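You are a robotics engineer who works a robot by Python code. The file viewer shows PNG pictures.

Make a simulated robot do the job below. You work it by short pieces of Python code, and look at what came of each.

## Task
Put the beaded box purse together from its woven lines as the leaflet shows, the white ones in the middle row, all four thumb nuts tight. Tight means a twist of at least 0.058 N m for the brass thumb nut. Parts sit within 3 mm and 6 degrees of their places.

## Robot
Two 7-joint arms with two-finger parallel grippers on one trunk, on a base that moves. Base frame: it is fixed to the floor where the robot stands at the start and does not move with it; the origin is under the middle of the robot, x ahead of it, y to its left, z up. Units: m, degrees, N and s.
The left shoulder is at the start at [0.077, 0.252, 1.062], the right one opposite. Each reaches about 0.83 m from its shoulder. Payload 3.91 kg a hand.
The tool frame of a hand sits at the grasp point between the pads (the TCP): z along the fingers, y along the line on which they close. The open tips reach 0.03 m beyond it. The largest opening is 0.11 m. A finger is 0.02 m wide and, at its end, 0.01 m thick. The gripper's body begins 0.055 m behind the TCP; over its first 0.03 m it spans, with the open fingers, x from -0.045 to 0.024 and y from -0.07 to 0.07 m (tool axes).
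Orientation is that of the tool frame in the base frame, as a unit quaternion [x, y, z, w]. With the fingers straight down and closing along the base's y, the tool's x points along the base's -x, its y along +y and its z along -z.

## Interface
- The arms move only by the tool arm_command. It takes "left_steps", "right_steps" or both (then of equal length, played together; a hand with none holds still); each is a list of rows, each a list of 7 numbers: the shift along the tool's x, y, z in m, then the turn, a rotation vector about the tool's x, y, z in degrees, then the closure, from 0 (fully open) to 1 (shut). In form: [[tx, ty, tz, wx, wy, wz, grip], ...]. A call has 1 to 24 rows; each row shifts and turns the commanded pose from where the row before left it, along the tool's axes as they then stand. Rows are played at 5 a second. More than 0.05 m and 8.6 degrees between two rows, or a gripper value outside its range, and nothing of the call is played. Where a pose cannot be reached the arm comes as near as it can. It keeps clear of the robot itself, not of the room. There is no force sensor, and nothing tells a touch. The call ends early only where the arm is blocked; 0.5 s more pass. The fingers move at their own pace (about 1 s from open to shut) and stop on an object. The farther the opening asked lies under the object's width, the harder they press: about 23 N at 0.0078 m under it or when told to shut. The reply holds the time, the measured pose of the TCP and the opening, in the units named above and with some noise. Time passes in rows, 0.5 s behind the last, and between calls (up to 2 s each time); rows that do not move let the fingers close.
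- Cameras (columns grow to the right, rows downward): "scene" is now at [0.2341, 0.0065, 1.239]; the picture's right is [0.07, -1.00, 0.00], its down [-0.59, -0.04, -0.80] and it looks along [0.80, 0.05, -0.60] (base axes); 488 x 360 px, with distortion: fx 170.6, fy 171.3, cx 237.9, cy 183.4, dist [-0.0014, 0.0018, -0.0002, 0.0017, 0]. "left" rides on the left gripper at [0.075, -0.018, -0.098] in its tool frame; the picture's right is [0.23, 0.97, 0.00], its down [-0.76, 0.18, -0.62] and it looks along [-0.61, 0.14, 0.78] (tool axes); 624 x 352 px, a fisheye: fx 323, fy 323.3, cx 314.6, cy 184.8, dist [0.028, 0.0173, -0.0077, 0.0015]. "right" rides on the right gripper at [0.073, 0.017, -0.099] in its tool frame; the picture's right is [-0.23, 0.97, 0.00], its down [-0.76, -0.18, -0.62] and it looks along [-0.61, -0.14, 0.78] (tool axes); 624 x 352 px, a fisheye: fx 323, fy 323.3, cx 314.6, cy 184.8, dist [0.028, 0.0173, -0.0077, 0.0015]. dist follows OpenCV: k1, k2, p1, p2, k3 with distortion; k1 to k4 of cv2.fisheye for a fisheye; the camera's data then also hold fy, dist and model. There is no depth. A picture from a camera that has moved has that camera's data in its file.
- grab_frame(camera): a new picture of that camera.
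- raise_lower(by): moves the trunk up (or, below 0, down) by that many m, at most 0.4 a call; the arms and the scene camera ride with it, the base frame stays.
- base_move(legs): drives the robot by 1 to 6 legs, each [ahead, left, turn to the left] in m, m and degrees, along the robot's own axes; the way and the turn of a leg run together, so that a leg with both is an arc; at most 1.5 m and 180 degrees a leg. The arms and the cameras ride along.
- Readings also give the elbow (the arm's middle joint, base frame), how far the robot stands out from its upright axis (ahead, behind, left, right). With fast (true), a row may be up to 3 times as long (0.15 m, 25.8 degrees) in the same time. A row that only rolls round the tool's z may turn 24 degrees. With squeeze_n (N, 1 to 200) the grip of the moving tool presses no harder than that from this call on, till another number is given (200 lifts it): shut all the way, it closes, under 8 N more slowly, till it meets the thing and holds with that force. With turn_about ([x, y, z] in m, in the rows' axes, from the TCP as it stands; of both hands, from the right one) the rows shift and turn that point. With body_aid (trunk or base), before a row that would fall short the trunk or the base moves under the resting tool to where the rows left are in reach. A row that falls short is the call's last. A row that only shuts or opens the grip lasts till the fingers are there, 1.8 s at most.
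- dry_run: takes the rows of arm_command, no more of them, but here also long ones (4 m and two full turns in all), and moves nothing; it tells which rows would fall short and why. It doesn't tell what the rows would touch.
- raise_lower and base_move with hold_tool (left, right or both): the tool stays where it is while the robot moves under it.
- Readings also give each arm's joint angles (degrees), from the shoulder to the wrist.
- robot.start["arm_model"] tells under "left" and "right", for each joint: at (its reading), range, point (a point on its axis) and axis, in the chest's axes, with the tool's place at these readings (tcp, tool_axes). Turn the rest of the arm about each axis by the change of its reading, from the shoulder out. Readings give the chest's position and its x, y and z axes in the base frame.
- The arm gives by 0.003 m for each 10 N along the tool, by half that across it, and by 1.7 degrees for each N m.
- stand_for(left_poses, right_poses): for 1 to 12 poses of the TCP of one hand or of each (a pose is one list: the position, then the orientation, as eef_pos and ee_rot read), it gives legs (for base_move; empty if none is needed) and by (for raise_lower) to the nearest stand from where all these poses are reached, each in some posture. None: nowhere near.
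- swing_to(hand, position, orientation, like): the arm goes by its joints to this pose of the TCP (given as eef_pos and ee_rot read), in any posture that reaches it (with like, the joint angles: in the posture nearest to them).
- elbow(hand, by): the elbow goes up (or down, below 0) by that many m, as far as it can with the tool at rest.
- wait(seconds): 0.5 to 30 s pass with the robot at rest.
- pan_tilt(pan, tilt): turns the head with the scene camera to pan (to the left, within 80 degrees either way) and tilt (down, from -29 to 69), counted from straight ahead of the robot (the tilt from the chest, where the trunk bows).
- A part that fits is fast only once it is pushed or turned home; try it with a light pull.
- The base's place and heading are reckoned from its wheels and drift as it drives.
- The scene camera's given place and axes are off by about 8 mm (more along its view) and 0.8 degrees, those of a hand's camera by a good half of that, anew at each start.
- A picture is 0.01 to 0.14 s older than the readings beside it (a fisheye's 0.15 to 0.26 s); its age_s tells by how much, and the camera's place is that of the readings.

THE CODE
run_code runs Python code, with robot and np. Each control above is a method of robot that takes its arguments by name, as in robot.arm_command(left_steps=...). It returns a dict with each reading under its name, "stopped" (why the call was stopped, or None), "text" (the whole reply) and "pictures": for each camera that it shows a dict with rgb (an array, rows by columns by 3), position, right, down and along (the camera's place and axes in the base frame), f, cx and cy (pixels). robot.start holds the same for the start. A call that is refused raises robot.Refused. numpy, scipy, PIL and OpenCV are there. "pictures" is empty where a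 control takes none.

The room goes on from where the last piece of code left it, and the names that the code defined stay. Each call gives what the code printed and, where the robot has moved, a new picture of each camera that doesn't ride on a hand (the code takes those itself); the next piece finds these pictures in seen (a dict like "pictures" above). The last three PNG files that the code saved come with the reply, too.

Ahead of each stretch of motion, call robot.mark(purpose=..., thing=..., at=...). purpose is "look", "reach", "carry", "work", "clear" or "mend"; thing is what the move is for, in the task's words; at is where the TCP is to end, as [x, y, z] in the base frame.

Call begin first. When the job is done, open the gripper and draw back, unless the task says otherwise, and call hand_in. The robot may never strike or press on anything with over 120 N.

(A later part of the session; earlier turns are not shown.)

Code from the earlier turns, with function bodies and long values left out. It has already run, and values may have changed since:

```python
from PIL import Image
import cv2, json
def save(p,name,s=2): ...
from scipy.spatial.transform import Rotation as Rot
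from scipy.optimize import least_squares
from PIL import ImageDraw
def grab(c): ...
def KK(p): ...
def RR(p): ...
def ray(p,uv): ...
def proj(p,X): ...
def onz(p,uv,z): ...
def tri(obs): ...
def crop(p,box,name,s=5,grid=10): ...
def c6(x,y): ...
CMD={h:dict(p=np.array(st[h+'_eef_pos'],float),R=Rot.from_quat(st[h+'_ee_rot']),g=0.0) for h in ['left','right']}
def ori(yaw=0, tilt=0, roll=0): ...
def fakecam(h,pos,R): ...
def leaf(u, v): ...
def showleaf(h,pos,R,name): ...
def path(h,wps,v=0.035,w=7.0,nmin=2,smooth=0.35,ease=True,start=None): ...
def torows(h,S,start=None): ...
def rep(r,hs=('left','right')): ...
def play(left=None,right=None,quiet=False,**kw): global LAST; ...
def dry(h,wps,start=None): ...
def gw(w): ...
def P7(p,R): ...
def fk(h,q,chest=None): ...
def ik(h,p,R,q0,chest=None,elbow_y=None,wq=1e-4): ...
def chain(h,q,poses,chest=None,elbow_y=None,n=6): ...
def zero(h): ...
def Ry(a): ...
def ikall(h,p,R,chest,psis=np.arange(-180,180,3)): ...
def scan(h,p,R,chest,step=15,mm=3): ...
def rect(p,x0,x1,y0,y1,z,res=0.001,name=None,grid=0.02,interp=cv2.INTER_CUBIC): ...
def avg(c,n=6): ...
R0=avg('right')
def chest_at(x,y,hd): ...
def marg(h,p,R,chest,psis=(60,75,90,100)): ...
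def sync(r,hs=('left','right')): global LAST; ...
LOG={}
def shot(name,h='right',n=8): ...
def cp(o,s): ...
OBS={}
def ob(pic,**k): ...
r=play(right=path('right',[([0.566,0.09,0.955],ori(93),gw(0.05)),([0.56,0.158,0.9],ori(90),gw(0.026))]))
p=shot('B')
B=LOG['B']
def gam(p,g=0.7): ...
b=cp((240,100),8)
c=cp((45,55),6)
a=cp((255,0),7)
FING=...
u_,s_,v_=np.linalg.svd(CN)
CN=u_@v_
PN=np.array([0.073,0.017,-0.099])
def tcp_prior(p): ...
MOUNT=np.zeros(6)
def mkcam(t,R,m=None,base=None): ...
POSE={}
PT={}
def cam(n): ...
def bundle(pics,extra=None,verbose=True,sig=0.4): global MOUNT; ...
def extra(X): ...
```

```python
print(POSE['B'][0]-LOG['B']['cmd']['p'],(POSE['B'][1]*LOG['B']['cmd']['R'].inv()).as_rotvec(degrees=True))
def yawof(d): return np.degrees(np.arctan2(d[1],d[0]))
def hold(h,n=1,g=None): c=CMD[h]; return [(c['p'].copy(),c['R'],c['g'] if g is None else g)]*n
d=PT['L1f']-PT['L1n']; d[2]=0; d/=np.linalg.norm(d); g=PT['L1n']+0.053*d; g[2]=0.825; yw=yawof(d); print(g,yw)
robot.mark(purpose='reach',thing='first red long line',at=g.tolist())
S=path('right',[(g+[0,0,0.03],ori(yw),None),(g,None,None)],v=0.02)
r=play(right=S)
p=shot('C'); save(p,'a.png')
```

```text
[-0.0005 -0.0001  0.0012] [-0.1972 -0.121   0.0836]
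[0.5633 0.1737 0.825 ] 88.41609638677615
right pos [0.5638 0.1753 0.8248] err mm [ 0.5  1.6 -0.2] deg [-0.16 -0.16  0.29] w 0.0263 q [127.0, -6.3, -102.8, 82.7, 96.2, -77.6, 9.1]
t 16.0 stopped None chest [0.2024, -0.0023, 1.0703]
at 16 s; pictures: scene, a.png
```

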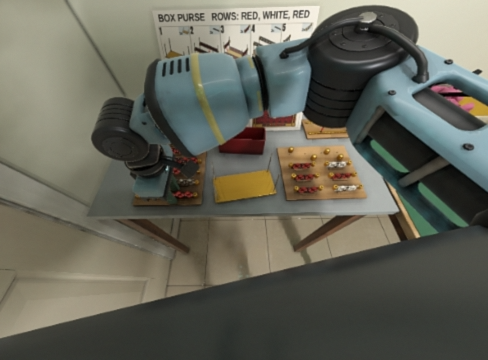

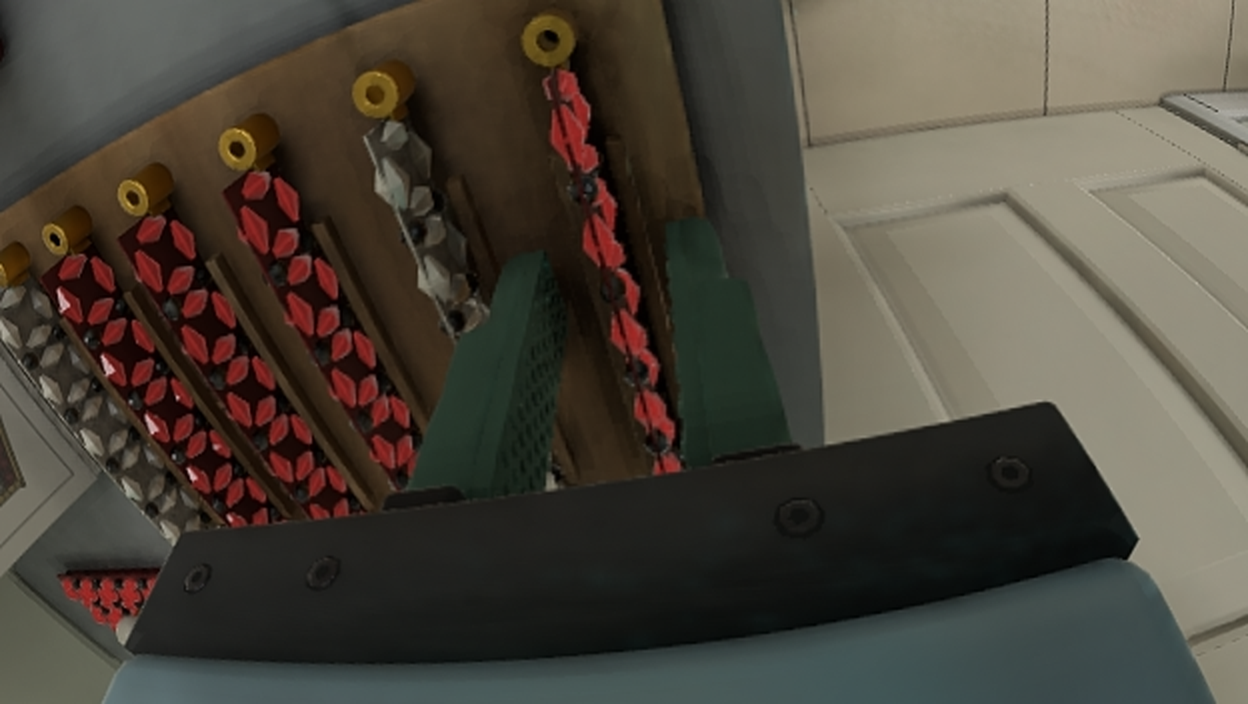

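```python
def patch(c,X,half=0.009,res=0.0001,ax=None):
    n=int(round(half/res)); g=np.arange(-n,n+1)*res
    e1,e2=ax if ax is not None else (np.array([1.,0,0]),np.array([0,1.,0]))
    P=X+g[:,None,None]*e1+g[None,:,None]*e2
    uv=proj(c,P.reshape(-1,3)).astype(np.float32).reshape(len(g),len(g),2)
    return cv2.remap(c['rgb'],uv[...,0],uv[...,1],cv2.INTER_CUBIC,borderMode=cv2.BORDER_REPLICATE).astype(np.float32),g
def ring(c,X,ro=0.005,ri=0.002,search=0.004):
    res=1e-4; im,g=patch(c,np.array(X,float),ro+0.0015+search,res)
    f=np.clip(im[...,1]-im[...,2],0,None)+0.3*im[...,1]
    n=int((ro+0.0015)/res); t=np.arange(-n,n+1)*res; r=np.hypot(t[:,None],t[None,:])
    def dg(r0,s=0.0004): return -(r-r0)*np.exp(-(r-r0)**2/(2*s*s))
    T=(dg(ro)-0.8*dg(ri)).astype(np.float32); T-=T.mean()
    m=cv2.matchTemplate(f.astype(np.float32),T,cv2.TM_CCORR); i,j=np.unravel_index(m.argmax(),m.shape)
    Y=np.array(X,float)+[g[i+n],g[j+n],0]
    return Y,proj(c,Y)[0]
def circ(X,r,n=24): a=np.linspace(0,2*np.pi,n+1); return np.array(X)+np.c_[r*np.cos(a),r*np.sin(a),0*a]
def overlay(c,box,name,s,curves=(),pts=(),g=0.7):
    im=crop(gam(c,g),box,name,s); d=ImageDraw.Draw(im); o=np.array(box[:2])
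    for C in curves: d.line([tuple(q) for q in (proj(c,C)-o+.5)*s],fill=(0,255,0),width=1)
    for P in pts:
        x,y=(proj(c,P)[0]-o+.5)*s; d.line([x-4,y,x+4,y],fill=(0,255,255)); d.line([x,y-4,x,y+4],fill=(0,255,255))
    im.save(name); return im
cC=cam('C'); cur=[]
for n in ['L1n','L2n','L3n','L4n','L5n']:
    Y,uv=ring(cC,PT[n]); print(n,np.round((Y-PT[n])*1e3,2),uv); OBS[('C',n)]=uv; cur+=[circ(Y,.005),circ(Y,.002)]
overlay(cC,(10,0,310,140),'a.png',5,cur)
bundle(['R1','A','B','C'],extra,verbose=False)
t,R=POSE['C']; print('in hand',R.inv().apply(PT['L1n']-t),R.inv().apply(PT['L1f']-t),PT['L1n'],PT['bFL'],PT['tFL'])
```

```text
L1n [ 0.2 -0.5  0. ] [273.5133  20.0129]
L2n [ 0.4 -0.5  0. ] [187.1684  46.8371]
L3n [ 0.3 -0.5  0. ] [118.1718  74.195 ]
L4n [ 0.2 -0.4  0. ] [66.0279 98.4917]
L5n [ 0.1 -0.2  0. ] [ 27.1564 119.2608]
mount mm [-2.46  3.48  0.49] deg [ 0.11  0.31 -0.  ] sd [0.37 0.3  0.37] [0.1  0.13 0.11] cost 25.35542905285586
fing [[-0.1, -0.6], [0.1, 1.1], [-0.5, -0.5], [0.2, -0.1], [-1.7, 0.1], [0.8, -1.3], [1.6, 1.4]]
R1 [-0.19 -0.07 -0.2 ] [-0.05  0.01  0.01] rms 0.17 []
A [0.23 0.09 0.23] [-0.03  0.02  0.01] rms 0.16 []
B [ 0.06 -0.24 -0.05] [-0.03 -0.03  0.03] rms 0.09 []
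C [-0.1   0.21  0.02] [ 0.   -0.01 -0.03] rms 0.07 []
in hand [0.0541 0.0003 0.028 ] [-0.0964 -0.0001  0.0277] [0.5619 0.1204 0.7969] [0.5498 0.063  0.7837] [0.5497 0.063  0.8669]
at 16 s; pictures: a.png
```

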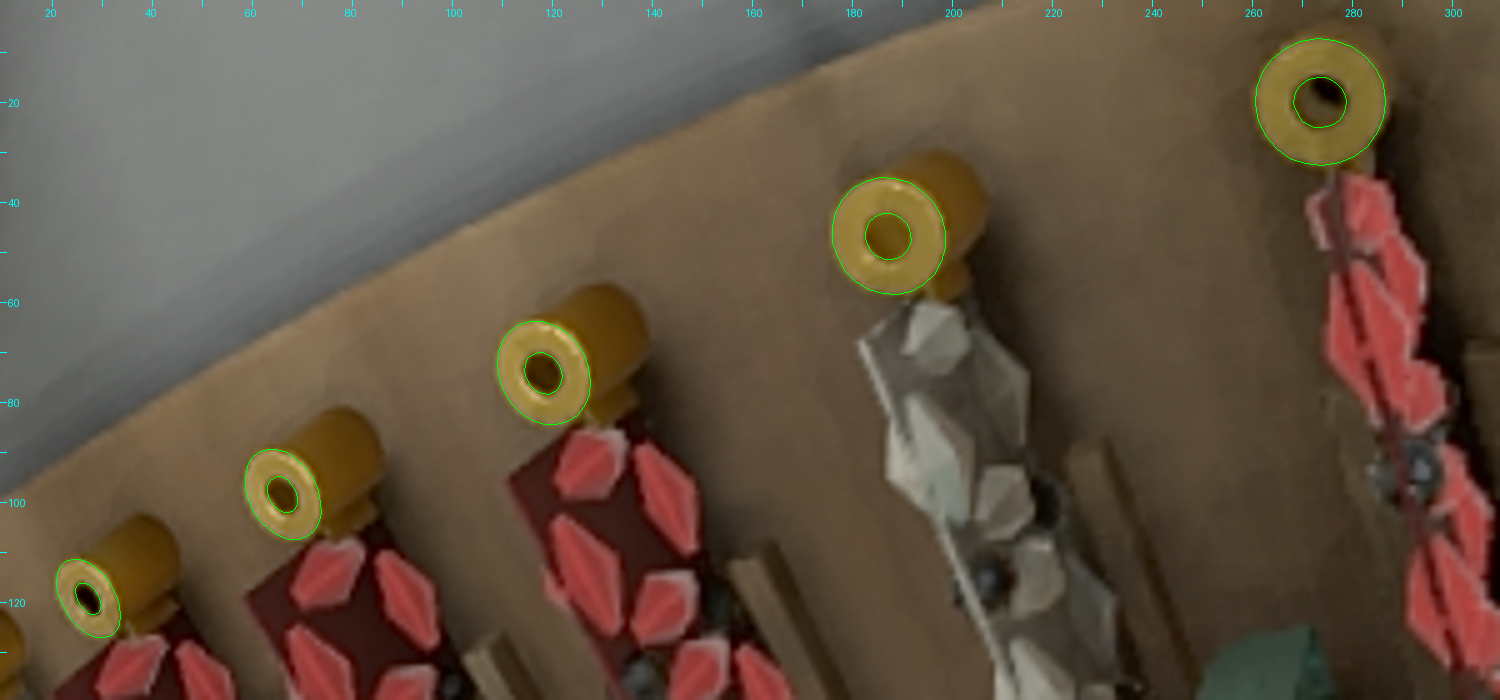

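```python
robot.mark(purpose='reach',thing='first red long line',at=CMD['right']['p'].tolist())
r=play(right=hold('right',1,1.0))
p=shot('D'); 
def toolcam(p): return mkcam(np.zeros(3),Rot.identity(),base=p)
Y,uv=ring(toolcam(p),[0.0541,0,0.028]); print('in hand',Y,uv)
cD=cam('D')
for n in ['L2n','L3n','L4n']:
    Y2,uv=ring(cD,PT[n]); print(n,np.round((Y2-PT[n])*1e3,2),uv-OBS[('C',n)])
im=Image.fromarray(gam(p)['rgb']).resize((1248,704),Image.BICUBIC); d=ImageDraw.Draw(im)
for near,far,col in (('bBR','bBL','cyan'),('bFR','bFL','lime')):
    dd=PT[far]-PT[near]; dd[2]=0; dd/=np.linalg.norm(dd); t=PT[near]+0.054*dd; t[2]=0.92; c=mkcam(t,ori(yawof(dd)))
    for k in ['bBR','bBL','bFR','bFL']: d.line([tuple(q) for q in 2*proj(c,[PT[k]+[0,0,z] for z in np.linspace(0,0.084,6)])],fill=col,width=2)
im.save('a.png')
```

```text
right pos [0.5637 0.1751 0.8249] err mm [ 0.4  1.4 -0.1] deg [-0.16 -0.16  0.29] w 0.0062 q [126.9, -6.3, -102.8, 82.7, 96.1, -77.6, 9.1]
t 16.8 stopped None chest [0.2021, -0.0025, 1.0705]
in hand [ 0.054  -0.0005  0.028 ] [271.6372  20.9146]
L2n [ 0.6 -0.2  0. ] [-0.8522  0.592 ]
L3n [ 0.6 -0.2  0. ] [-0.6617  0.5433]
L4n [0.6 0.  0. ] [-0.3555  0.7541]
at 17 s; pictures: scene, a.png
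```

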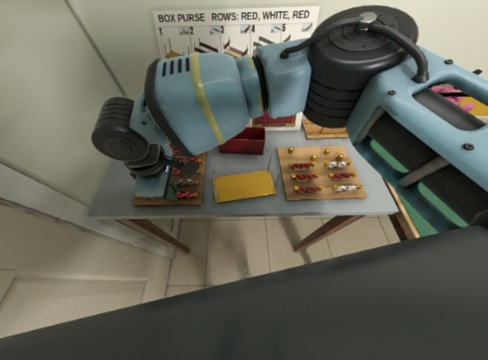

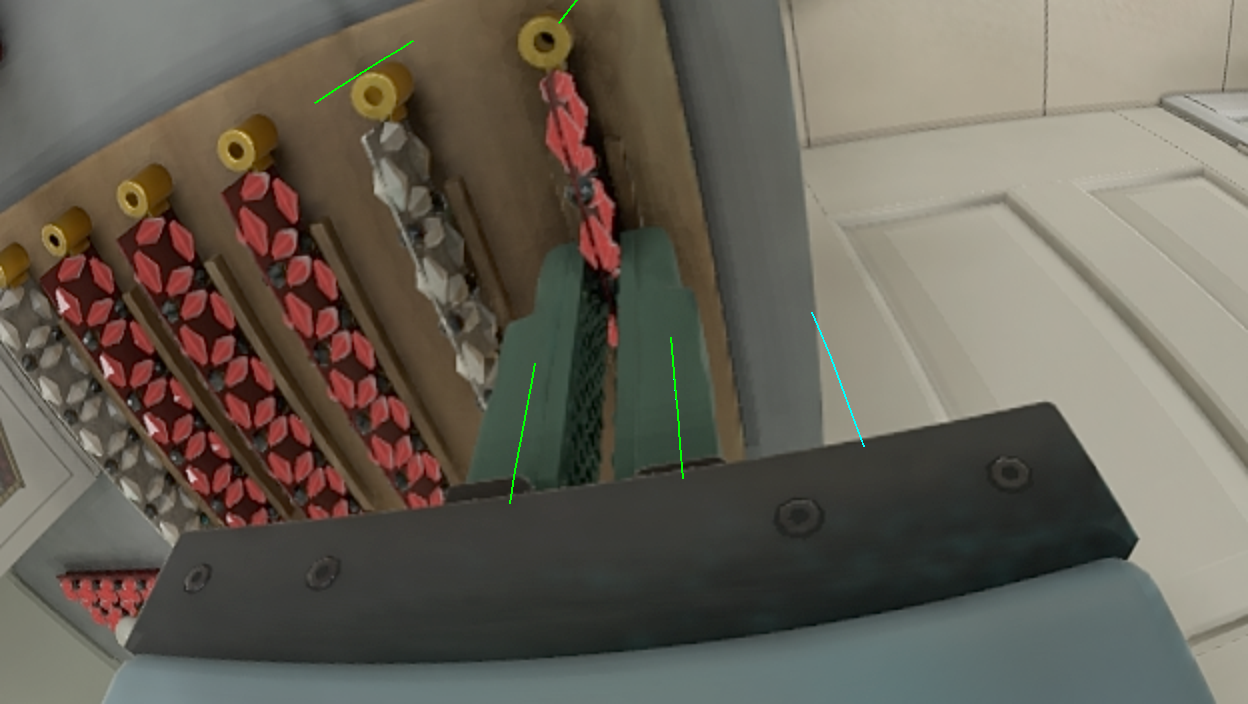

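```python
def target(near,far,e,z,ef=None):
    dd=np.array(far)-np.array(near); dd[2]=0; yw=yawof(dd)
    if ef is not None: yw+=np.degrees(np.arctan2(ef[1]-e[1],e[0]-ef[0]))*-1
    R=ori(yw); t=np.array(near)-R.apply([e[0],e[1],0]); t[2]=z; return t,R
E=np.array([0.054,-0.0004,0.028])
t,R=target(PT['bFR'],PT['bFL'],E,0.918); print(t,yawof(PT['bFL']-PT['bFR']))
c0=CMD['right']['p']
robot.mark(purpose='carry',thing='first red long line',at=[t[0],t[1],0.826])
S=path('right',[(c0+[0,0,0.035],None,None),(c0+[0,-0.012,0.095],None,None),([t[0]-0.002,t[1]+0.04,0.926],R,None),(t,R,None)],v=0.028)
r=play(right=S)
p=shot('E'); save(gam(p),'a.png')
```

```text
[ 0.5616 -0.0328  0.918 ] 97.28562462137658
right pos [ 0.5613 -0.0331  0.9173] err mm [-0.3 -0.3 -0.7] deg [ 0.1  -0.24 -0.07] w 0.0062 q [136.2, 31.0, -96.4, 120.3, 100.5, -84.6, 0.8]
t 19.7 stopped None chest [0.2017, -0.001, 1.0721]
at 20 s; pictures: scene, a.png
```

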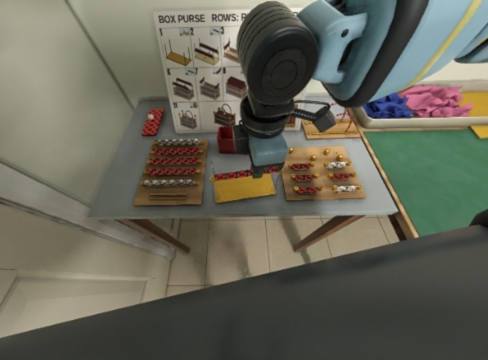

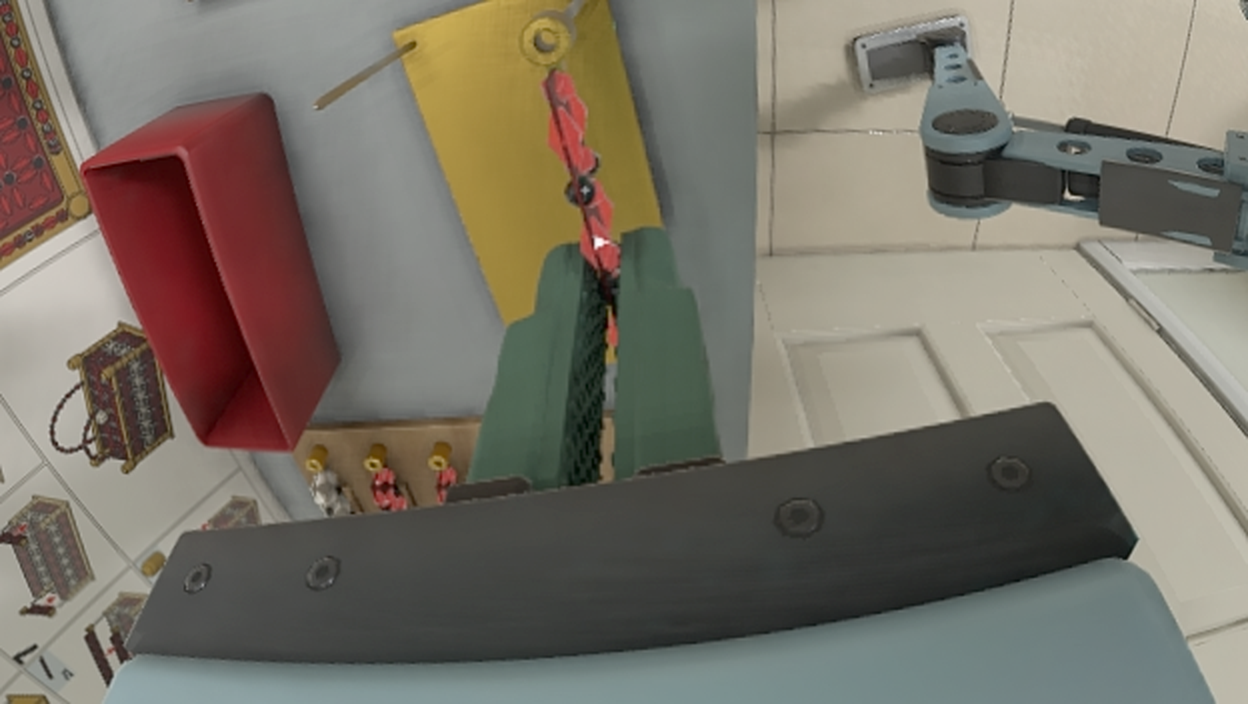

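```python
def seg(a,b,n=12): return np.array([np.array(a)+(np.array(b)-np.array(a))*s for s in np.linspace(0,1,n)])
def platecurves():
    C=[seg(PT[a],PT[b]) for a,b in (('cBR','cFR'),('cFR','cFL'),('cFL','cBL'),('cBL','cBR'))]
    return C+[seg(PT[k],PT[k]+[0,0,0.084]) for k in ['bBR','bBL','bFR','bFL']]
cE=cam('E')
overlay(cE,(145,0,325,75),'a.png',8,platecurves())
crop(gam(cE),(145,0,325,75),'b.png',8)
overlay(cE,(140,60,350,260),'c.png',5,platecurves(),[PT[n] for n in ('L4n','L5n','L6n')])
print(ring(toolcam(LOG['E']),[0.054,0,0.028],search=0.002))
```

```text
(array([ 0.0537, -0.0005,  0.028 ]), array([271.8502,  21.6487]))
at 20 s; pictures: a.png, b.png, c.png
```

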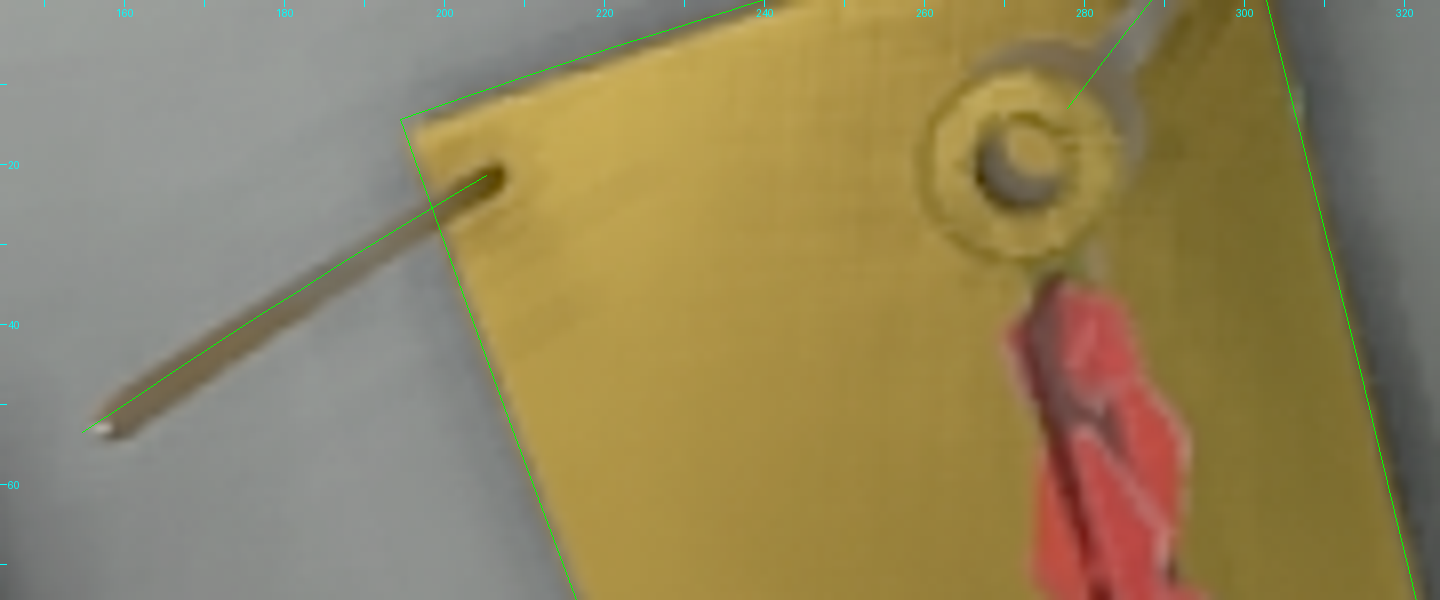

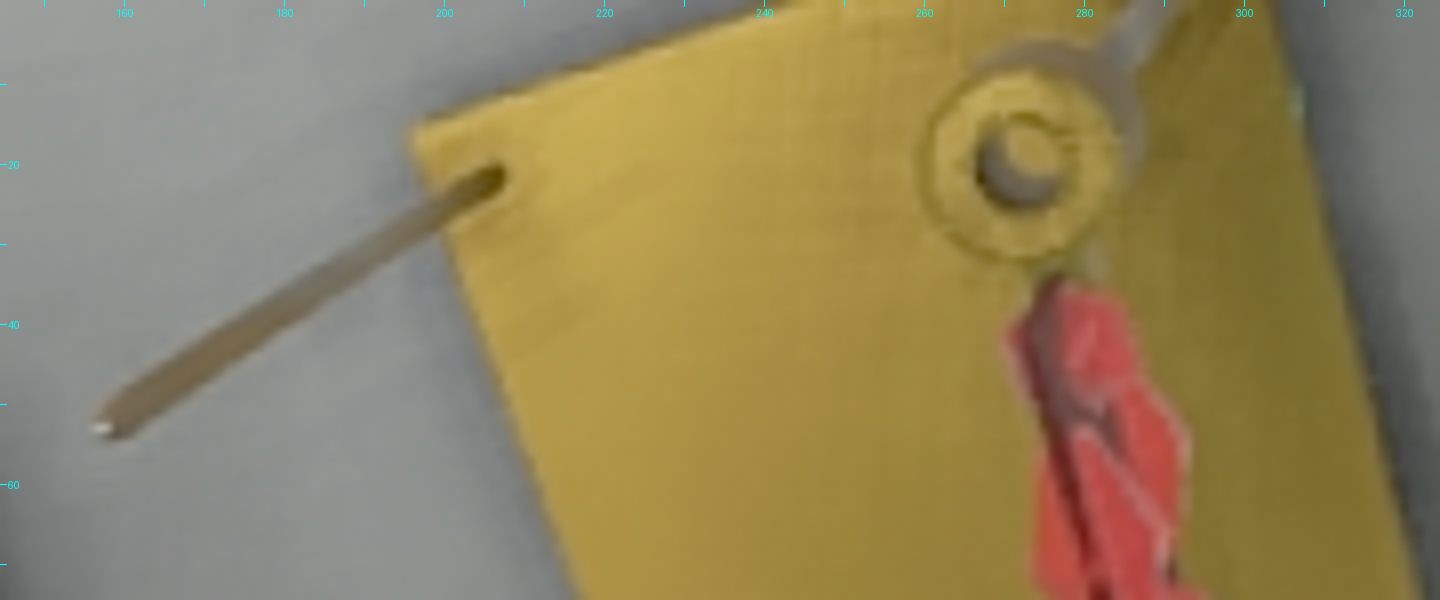

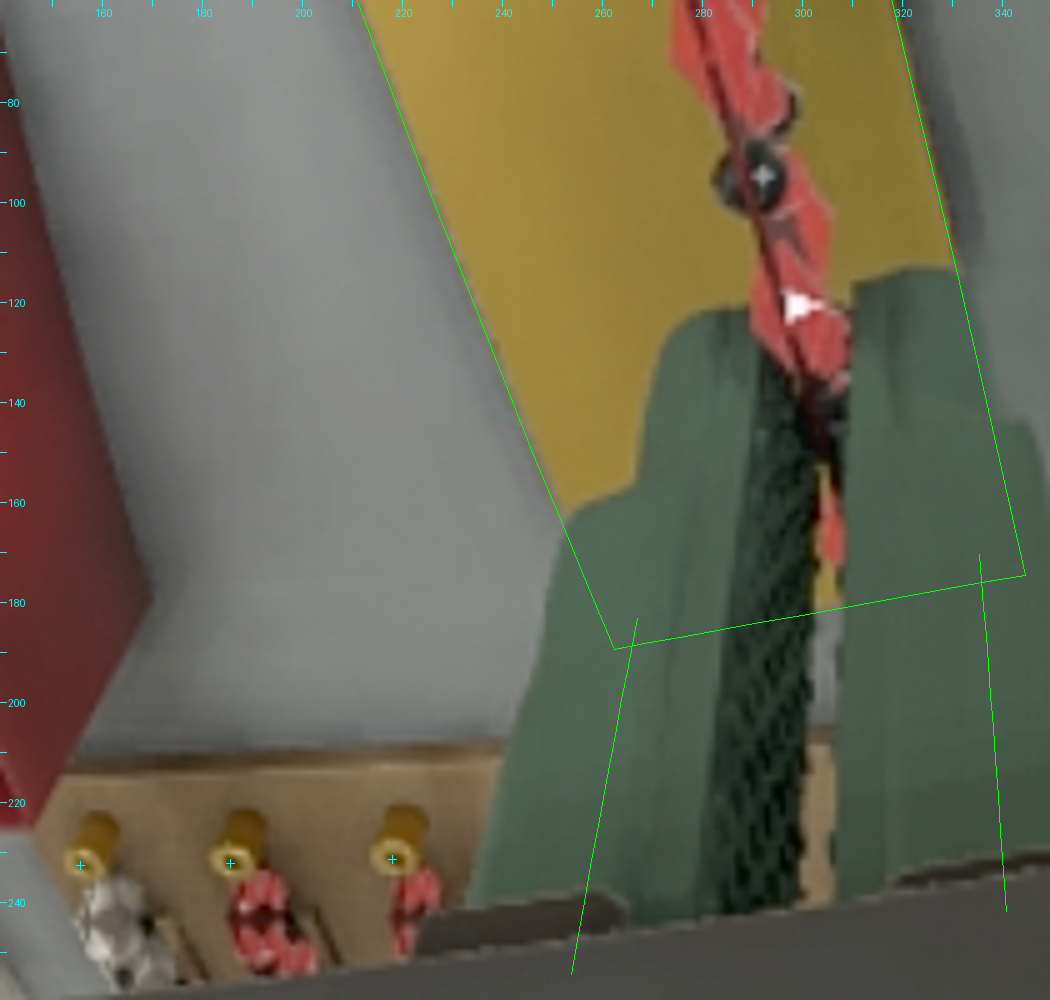

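```python
from scipy.ndimage import map_coordinates, gaussian_filter1d
PL=dict(x=0,y=0,yaw=0,z=0.7836)
cen=np.mean([PT[k] for k in ['bBR','bBL','bFR','bFL']],0); PL.update(x=cen[0],y=cen[1],yaw=yawof(PT['bFL']+PT['bBL']-PT['bFR']-PT['bBR']))
DIM=dict(a=0.075,b=0.032,A=0.0815,B=0.0385,H=0.083,r=0.0015)
def pl(u,v,w=0,P=None):
    P=P or PL; c,s=np.cos(np.radians(P['yaw'])),np.sin(np.radians(P['yaw']))
    return np.array([P['x']+u*c+v*s,P['y']+u*s-v*c,P['z']+w])
SG=dict(FR=(-1,-1),FL=(1,-1),BR=(-1,1),BL=(1,1))
def rod(k,w=0,P=None,D=None): D=D or DIM; return pl(SG[k][0]*D['a'],SG[k][1]*D['b'],w,P)
ED=dict(F=('FR','FL'),B=('BR','BL'),R=('FR','BR'),L=('FL','BL'))
def edge(k,s,P=None,D=None):
    D=D or DIM; a,b=[np.array(SG[q]) for q in ED[k]]; m=a+(b-a)*s; return pl(m[0]*D['A'],m[1]*D['B'],0,P)
def feat(k,s,P=None,D=None): return rod(k,s,P,D) if len(k)==2 else edge(k,s,P,D)
def prof(img,uv,nrm,tan,ts,along=1.5):
    o=[]
    for a in np.linspace(-along,along,5):
        q=uv+ts[:,None]*nrm+a*tan
        o.append(np.stack([map_coordinates(img[...,k].astype(float),[q[:,1],q[:,0]],order=1,mode='nearest') for k in range(3)],1))
    return np.mean(o,0)
def measure(c,spec,srch=3.0,P=None):
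    """spec: {feature:(s0,s1,n)} -> list of (k,s,uv,normal)"""
    M=[]
    for k,(s0,s1,n) in spec.items():
        for s in np.linspace(s0,s1,n):
            X=feat(k,s,P); uv=proj(c,X)[0]; tan=proj(c,feat(k,s+1e-3,P))[0]-uv; tan/=np.linalg.norm(tan); nr=np.array([-tan[1],tan[0]])
            if not(1<uv[0]<622 and 1<uv[1]<350): continue
            ts=np.arange(-12,12.01,0.1); pr=prof(c['rgb'],uv,nr,tan,ts)
            if len(k)==1:
                y=pr[:,:2].mean(1)-pr[:,2]; g=np.abs(gaussian_filter1d(y,6,order=1))
            else:
                gm=np.linalg.norm(gaussian_filter1d(pr,5,axis=0,order=1),axis=1)
                v=X-c['position']; sd=np.cross(v,[0,0,1.]); sd/=np.linalg.norm(sd); hw=abs((proj(c,X+sd*DIM['r'])[0]-uv)@nr)
                g=np.sqrt(np.interp(ts-hw,ts,gm)*np.interp(ts+hw,ts,gm))
            g=np.where(abs(ts)<=srch,g,0); i=g.argmax()
            if abs(ts[i])<srch-0.15: M.append((k,s,uv+ts[i]*nr,nr))
    return M
def resid(c,M,P=None,D=None):
    X=np.array([feat(k,s,P,D) for k,s,uv,nr in M]); X2=np.array([feat(k,s+1e-3,P,D) for k,s,uv,nr in M])
    a=proj(c,X); t=proj(c,X2)-a; t/=np.linalg.norm(t,axis=1,keepdims=True); d=np.array([m[2] for m in M])-a
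    return d[:,1]*t[:,0]-d[:,0]*t[:,1]
def drawfit(c,M,box,name,s,P=None,curves=()):
    C=[np.array([feat(k,t,P) for t in np.linspace(0,1 if len(k)==1 else DIM['H'],14)]) for k in list(ED)+list(SG)]
    im=overlay(c,box,name,s,C+list(curves)); d=ImageDraw.Draw(im)
    for m in M:
        x,y=(m[2]-np.array(box[:2])+.5)*s; d.ellipse([x-2,y-2,x+2,y+2],fill=(255,0,255))
    im.save(name)
MS={}
MS['A']=measure(cam('A'),dict(F=(.05,.95,10),B=(.15,.9,10),R=(.1,.9,6),L=(.2,.8,6),FR=(.02,.07,4),BR=(.01,.07,6),FL=(.01,.07,6),BL=(.01,.07,6)))
MS['E']=measure(cam('E'),dict(F=(.08,.55,8),B=(.12,.8,10),R=(.6,.95,5),BR=(.008,.075,8),FR=(.040,.056,4)))
MS['R1']=measure(cam('R1'),dict(B=(.1,.9,8),R=(.4,.9,5),L=(.45,.85,5),BR=(.015,.07,6),BL=(.015,.07,6),FR=(.04,.07,3),FL=(.02,.05,3)))
for n in MS: print(n,[(m[0],round(e,1)) for m,e in zip(MS[n],resid(cam(n),MS[n]))])
drawfit(cam('E'),MS['E'],(145,0,345,170),'a.png',6); drawfit(cam('A'),MS['A'],(200,0,380,215),'b.png',5)
```

```text
A [('F', np.float64(-0.5)), ('F', np.float64(-0.4)), ('F', np.float64(-0.4)), ('F', np.float64(-0.5)), ('F', np.float64(-0.5)), ('F', np.float64(-0.4)), ('F', np.float64(-0.4)), ('F', np.float64(-0.4)), ('F', np.float64(-0.5)), ('F', np.float64(-0.6)), ('B', np.float64(-0.2)), ('B', np.float64(-0.1)), ('B', np.float64(-0.1)), ('B', np.float64(-0.0)), ('B', np.float64(-0.1)), ('B', np.float64(-0.1)), ('B', np.float64(-0.1)), ('B', np.float64(-0.0)), ('B', np.float64(-0.0)), ('B', np.float64(-0.0)), ('R', np.float64(1.0)), ('R', np.float64(0.8)), ('R', np.float64(0.7)), ('R', np.float64(0.7)), ('R', np.float64(0.6)), ('R', np.float64(0.6)), ('L', np.float64(0.5)), ('L', np.float64(0.4)), ('L', np.float64(0.4)), ('L', np.float64(0.3)), ('L', np.float64(0.3)), ('L', np.float64(0.2)), ('FR', np.float64(-0.2)), ('FR',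 np.float64(-0.2)), ('FR', np.float64(-0.3)), ('FR', np.float64(-0.1)), ('BR', np.float64(0.1)), ('BR', np.float64(-0.0)), ('BR', np.float64(-0.0)), ('BR', np.float64(0.1)), ('BR', np.float64(0.2)), ('BR', np.float64(0.3)), ('FL', np.float64(-0.7)), ('FL', np.float64(-0.7)), ('FL', np.float64(-0.1)), ('FL', np.float64(-0.7)), ('FL', np.float64(-0.3)), ('FL', np.float64(-1.4)), ('BL', np.float64(2.6)), ('BL', np.float64(-0.0)), ('BL', np.float64(-0.5)), ('BL', np.float64(0.2)), ('BL', np.float64(0.2)), ('BL', np.float64(-0.1))]
E [('F', np.float64(-1.1)), ('F', np.float64(-1.2)), ('F', np.float64(-1.0)), ('F', np.float64(-1.1)), ('F', np.float64(-1.1)), ('F', np.float64(-1.1)), ('F', np.float64(-1.1)), ('F', np.float64(-1.2)), ('B', np.float64(-0.8)), ('B', np.float64(-0.8)), ('B', np.float64(-0.8)), ('B', np.float64(-0.8)), ('B', np.float64(-0.8)), ('B', np.float64(-0.8)), ('B', np.float64(-0.8)), ('B', np.float64(-0.7)), ('B', np.float64(-0.8)), ('B', np.float64(-0.7)), ('R', np.float64(0.3)), ('R', np.float64(0.3)), ('R', np.float64(0.2)), ('R', np.float64(0.2)), ('R', np.float64(0.2)), ('BR', np.float64(-0.3)), ('BR', np.float64(-0.4)), ('BR', np.float64(-0.5)), ('BR', np.float64(-0.5)), ('BR', np.float64(-0.5)), ('BR', np.float64(-0.5)), ('BR', np.float64(-0.5)), ('BR', np.float64(-0.5)), ('FR', np.float64(-0.5)), ('FR', np.float64(-0.6)), ('FR', np.float64(-0.7)), ('FR', np.float64(-0.7))]
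R1 [('B', np.float64(-0.8)), ('B', np.float64(-0.0)), ('B', np.float64(0.1)), ('B', np.float64(-0.0)), ('B', np.float64(0.1)), ('B', np.float64(-0.0)), ('B', np.float64(-0.0)), ('B', np.float64(-0.0)), ('R', np.float64(1.7)), ('R', np.float64(1.5)), ('R', np.float64(1.6)), ('R', np.float64(1.5)), ('R', np.float64(1.5)), ('L', np.float64(0.3)), ('L', np.float64(0.4)), ('L', np.float64(0.3)), ('L', np.float64(0.3)), ('L', np.float64(0.3)), ('BR', np.float64(-1.9)), ('BR', np.float64(-0.1)), ('BR', np.float64(0.2)), ('BR', np.float64(0.4)), ('BR', np.float64(0.2)), ('BR', np.float64(0.3)), ('BL', np.float64(2.0)), ('BL', np.float64(0.2)), ('BL', np.float64(0.3)), ('BL', np.float64(0.3)), ('BL', np.float64(2.6)), ('FR', np.float64(0.2)), ('FR', np.float64(0.1)), ('FR', np.float64(0.2)), ('FL', np.float64(0.2)), ('FL', np.float64(-0.3)), ('FL', np.float64(-0.3))]
at 20 s; pictures: a.png, b.png
```

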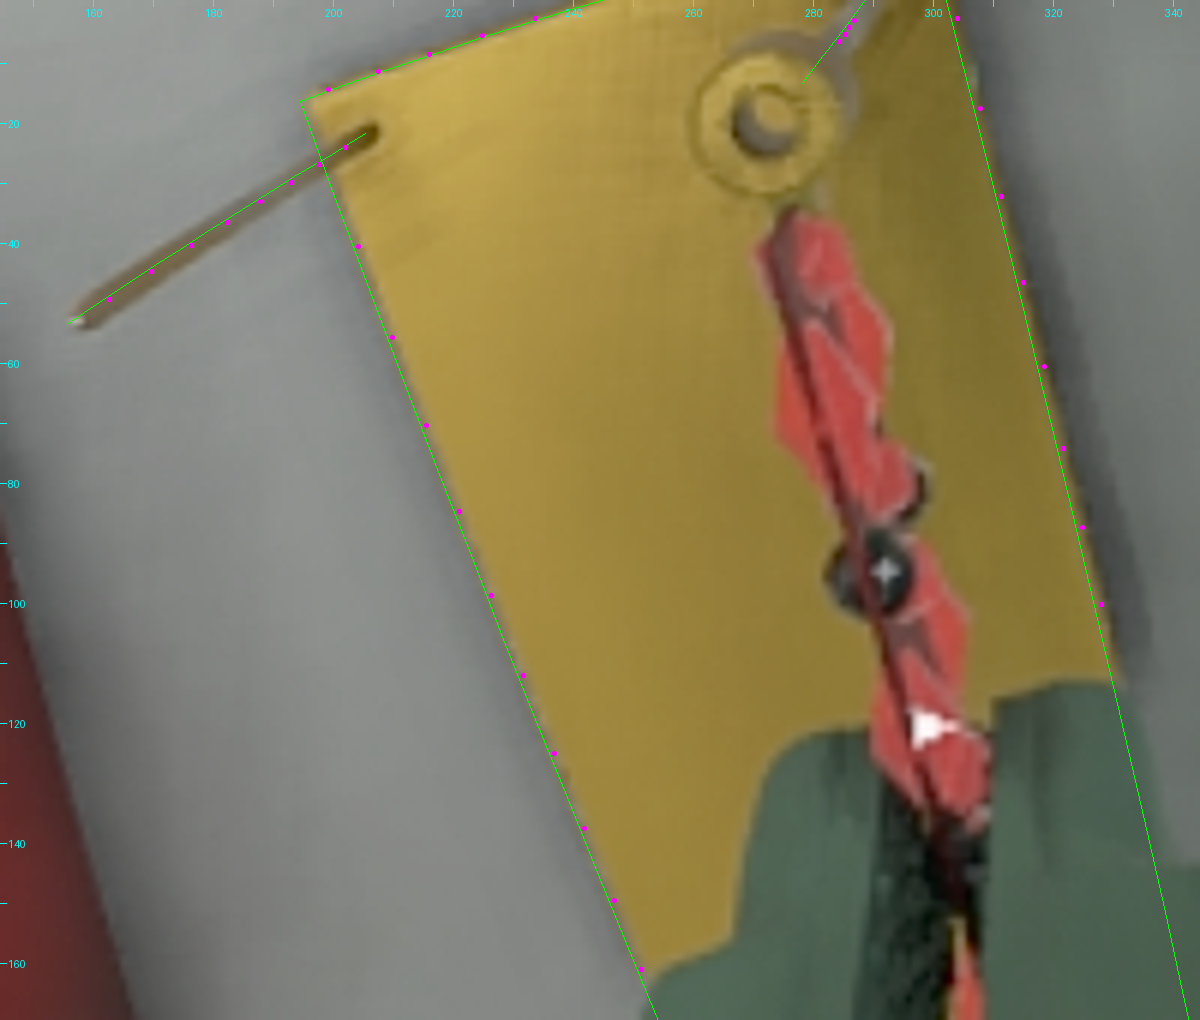

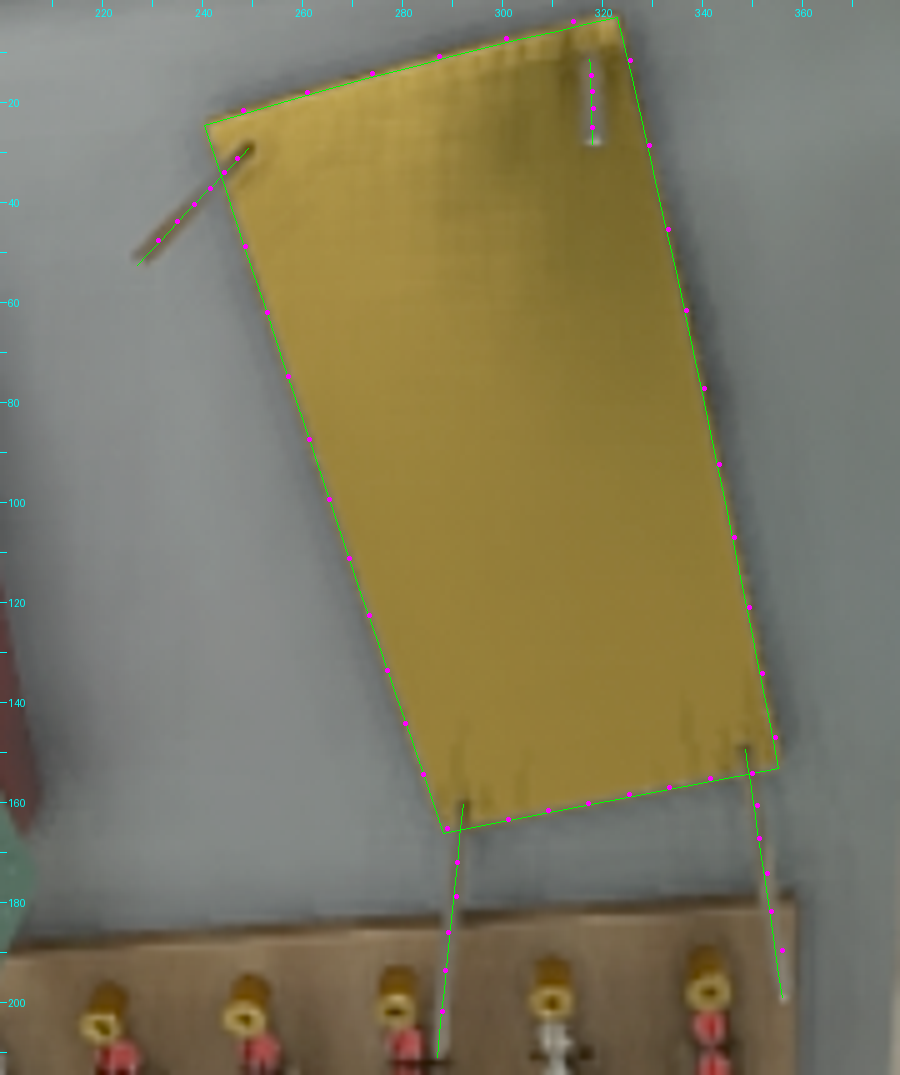

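```python
def locate(n,M,sxy=0.002,pts=None):
    p=LOG[n]; t0,R0_=tcp_prior(p)
    def pose(x): return t0+x[:3],Rot.from_rotvec(x[3:])*R0_
    w=np.array([(0.25 if len(m[0])==2 else (0.8 if m[0] in 'RL' else 0.4)) for m in M])
    def f(x):
        c=mkcam(*pose(x),base=p); e=resid(c,M)/w if M else np.zeros(0); e=np.sign(e)*np.sqrt(2*(np.sqrt(1+e*e)-1))
        ex=[] if not pts else np.concatenate([(proj(c,X)[0]-uv)/s for X,uv,s in pts])
        return np.r_[e,ex,x[:2]/sxy,x[2]/0.0006,x[3:5]/np.radians(.12),x[5]/np.radians(.6)]
    s=least_squares(f,np.zeros(6),x_scale=1e-3); POSE[n]=pose(s.x); sd=np.sqrt(np.diag(np.linalg.inv(s.jac.T@s.jac)))
    e=resid(cam(n),M) if M else np.zeros(0); ks=sorted({m[0] for m in M})
    print(n,'pose-cmd mm',np.round((POSE[n][0]-p['cmd']['p'])*1e3,2),'deg',np.round((POSE[n][1]*p['cmd']['R'].inv()).as_rotvec(degrees=True),2),'yaw sd',round(np.degrees(sd[5]),2),'res',{k:(round(float(np.median([x for x,m in zip(e,M) if m[0]==k])),2),sum(m[0]==k for m in M)) for k in ks})
    if pts: print('  pts',[np.round(proj(cam(n),X)[0]-uv,1).tolist() for X,uv,s in pts])
    return POSE[n]
def offsets(n,near,far,en,ef):
    t,R=POSE[n]; a=t+R.apply(en); b=t+R.apply(ef); ra,rb=rod(near,DIM['H']),rod(far,DIM['H'])
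    print('rod-eyelet mm: near',np.round((ra-a)*1e3,2),'far',np.round((rb-b)*1e3,2))
    dy=(yawof(rb-ra)-yawof(b-a)+180)%360-180; Rz=Rot.from_euler('z',dy,degrees=True)
    m=(a+b)/2; t2=(ra+rb)/2+Rz.apply(t-m); dt=t2-t; dt[2]=0
    print('correction mm',np.round(dt*1e3,2),'yaw',round(dy,2)); return dt,Rz
locate('A',MS['A']); locate('E',MS['E'])
en=np.array([0.0539,-0.0005,0.040]); ef=np.array([0.0539-0.15,0.0,0.040])
dt,Rz=offsets('E','FR','FL',en,ef)
```

```text
A pose-cmd mm [-0.16  0.56 -0.42] deg [-0.01 -0.06  0.02] yaw sd 0.05 res {'B': (0.12, 10), 'BL': (0.29, 6), 'BR': (-0.13, 6), 'F': (-0.11, 10), 'FL': (-0.37, 6), 'FR': (0.05, 4), 'L': (0.22, 6), 'R': (0.31, 6)}
E pose-cmd mm [ 0.65 -0.09 -0.58] deg [ 0.08 -0.14 -0.21] yaw sd 0.08 res {'B': (0.04, 10), 'BR': (-0.04, 8), 'F': (-0.06, 8), 'FR': (0.04, 4), 'R': (0.4, 5)}
rod-eyelet mm: near [ -0.65   0.22 -10.77] far [ -0.68   0.22 -10.92]
correction mm [-0.66  0.22  0.  ] yaw 0.01
at 20 s; pictures: none, as the robot has not moved
```

```python
c0=CMD['right']['p']+dt; R=Rz*CMD['right']['R']
S=path('right',[(c0+[0,0,-0.004],R,None),([c0[0],c0[1],0.888],R,None)],v=0.006,smooth=0.1)
r=play(right=S)
p=shot('F'); crop(gam(p),(120,0,400,200),'a.png',5)
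Sc=avg('scene',3); crop(gam(Sc),(195,135,305,215),'b.png',10)
print(ring(toolcam(p),[0.054,0,0.028],search=0.003))
```

```text
right pos [ 0.5601 -0.033   0.8881] err mm [-0.9 -0.4  0.1] deg [ 0.1  -0.24 -0.08] w 0.0062 q [133.1, 30.8, -98.5, 121.1, 96.3, -82.7, 1.8]
t 21.5 stopped None chest [0.2018, -0.0011, 1.0721]
scene pos sd mm [0. 0. 0.] img sd 0.5389445966801824
(array([0.0538, 0.    , 0.028 ]), array([273.0366,  21.0695]))
at 22 s; pictures: scene, a.png, b.png
```

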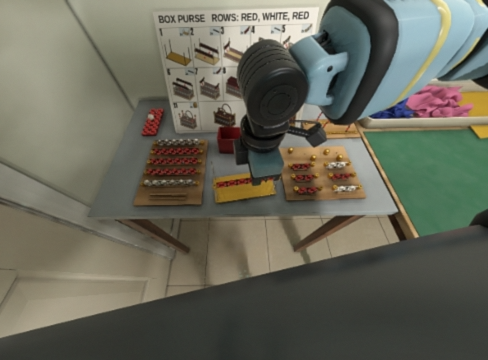

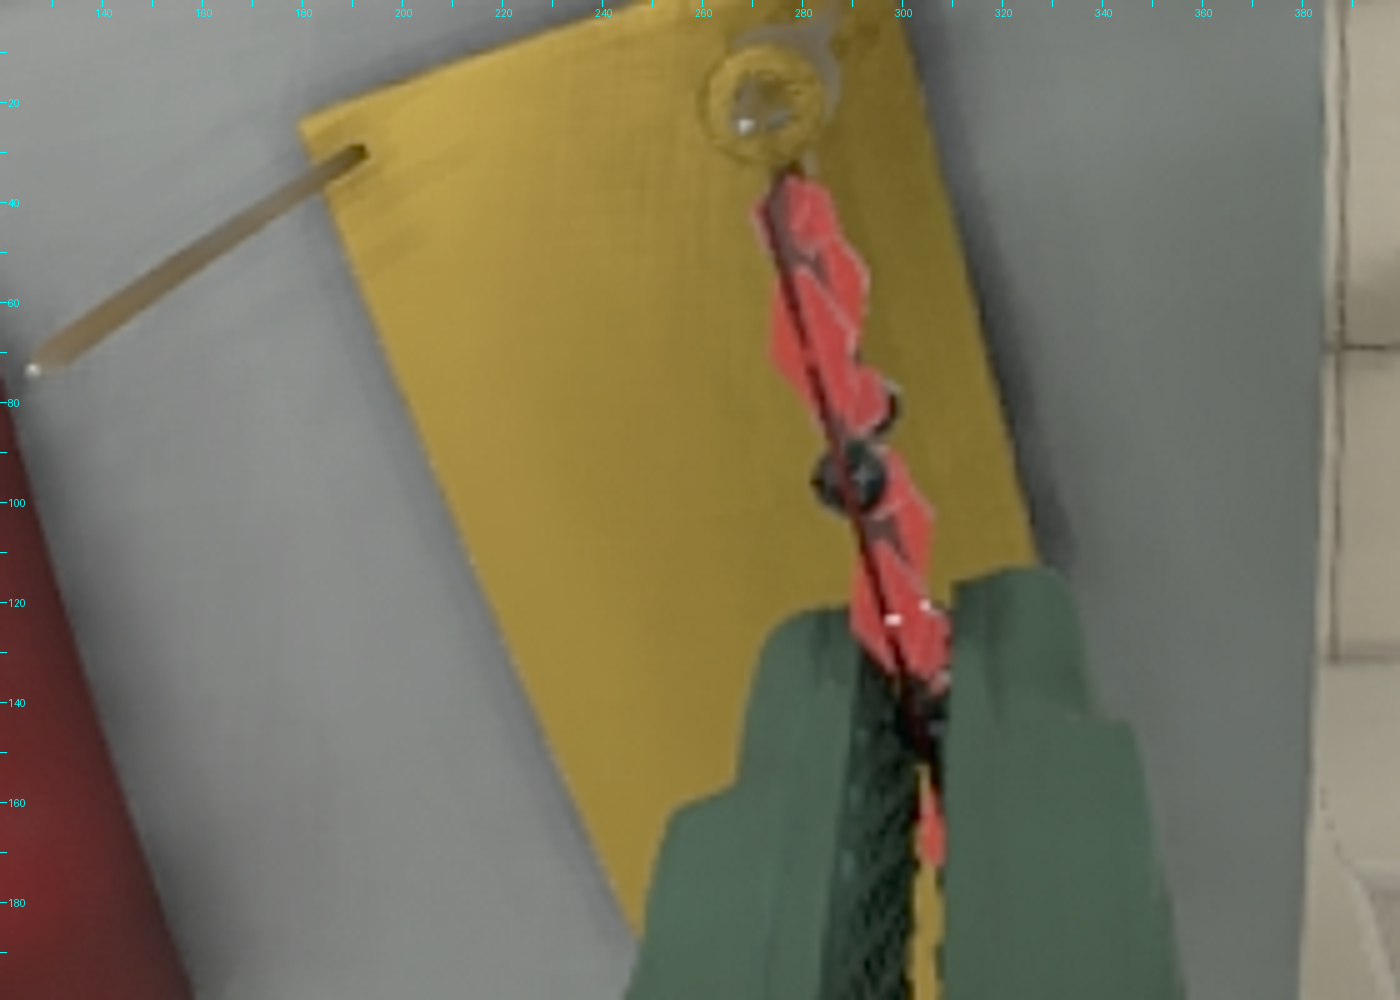

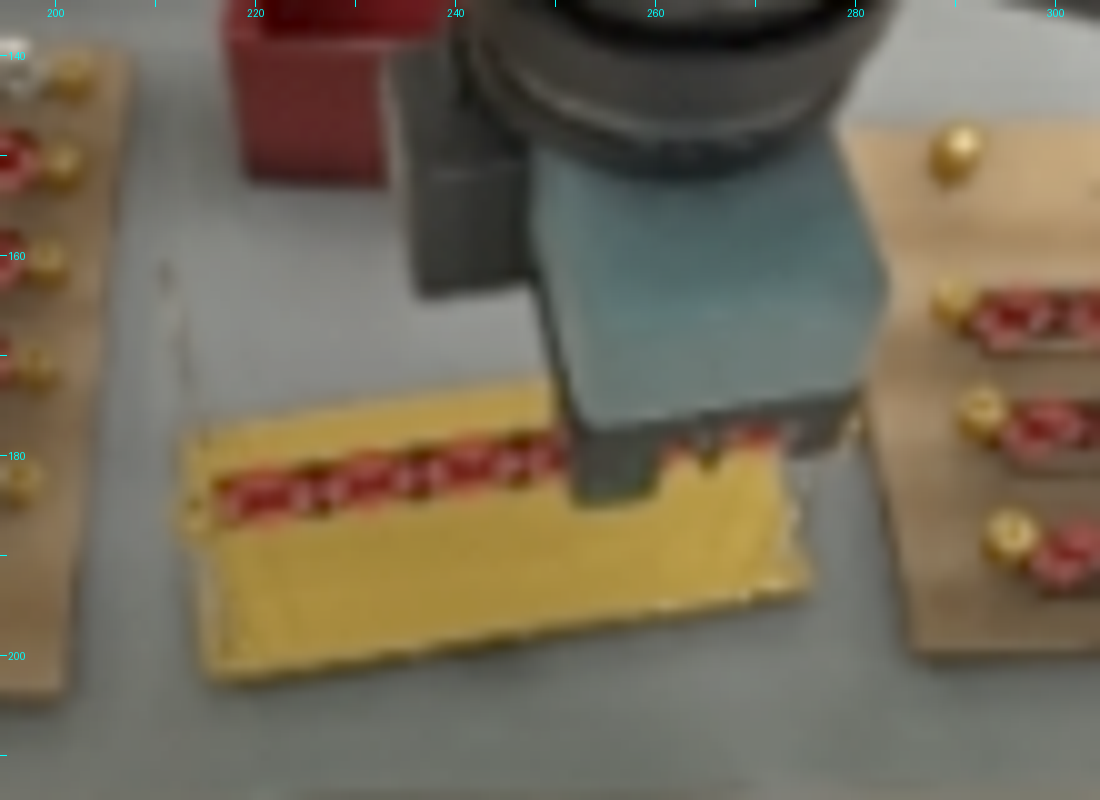

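```python
MS['F']=measure(cam('F'),dict(F=(.08,.45,8),B=(.12,.7,10),BR=(.008,.075,8))); locate('F',MS['F'])
c0=CMD['right']['p'].copy(); c0[2]=0.8245
r=play(right=path('right',[(c0,None,None)],v=0.016))
p=shot('G'); print(ring(toolcam(p),[0.054,0,0.028],search=0.003))
crop(gam(p),(120,0,400,200),'a.png',5)
```

```text
F pose-cmd mm [ 0.41 -0.17 -0.45] deg [ 0.01 -0.16  0.03] yaw sd 0.15 res {'B': (0.05, 10), 'BR': (0.03, 8), 'F': (-0.1, 8)}
right pos [ 0.5614 -0.034   0.8248] err mm [ 0.4 -1.4  0.3] deg [ 0.1  -0.24 -0.08] w 0.0062 q [128.2, 29.8, -104.0, 120.7, 88.3, -77.8, 3.2]
t 23.2 stopped None chest [0.2036, -0.0022, 1.0673]
(array([0.0539, 0.    , 0.028 ]), array([272.9659,  20.8245]))
at 23 s; pictures: scene, a.png
```

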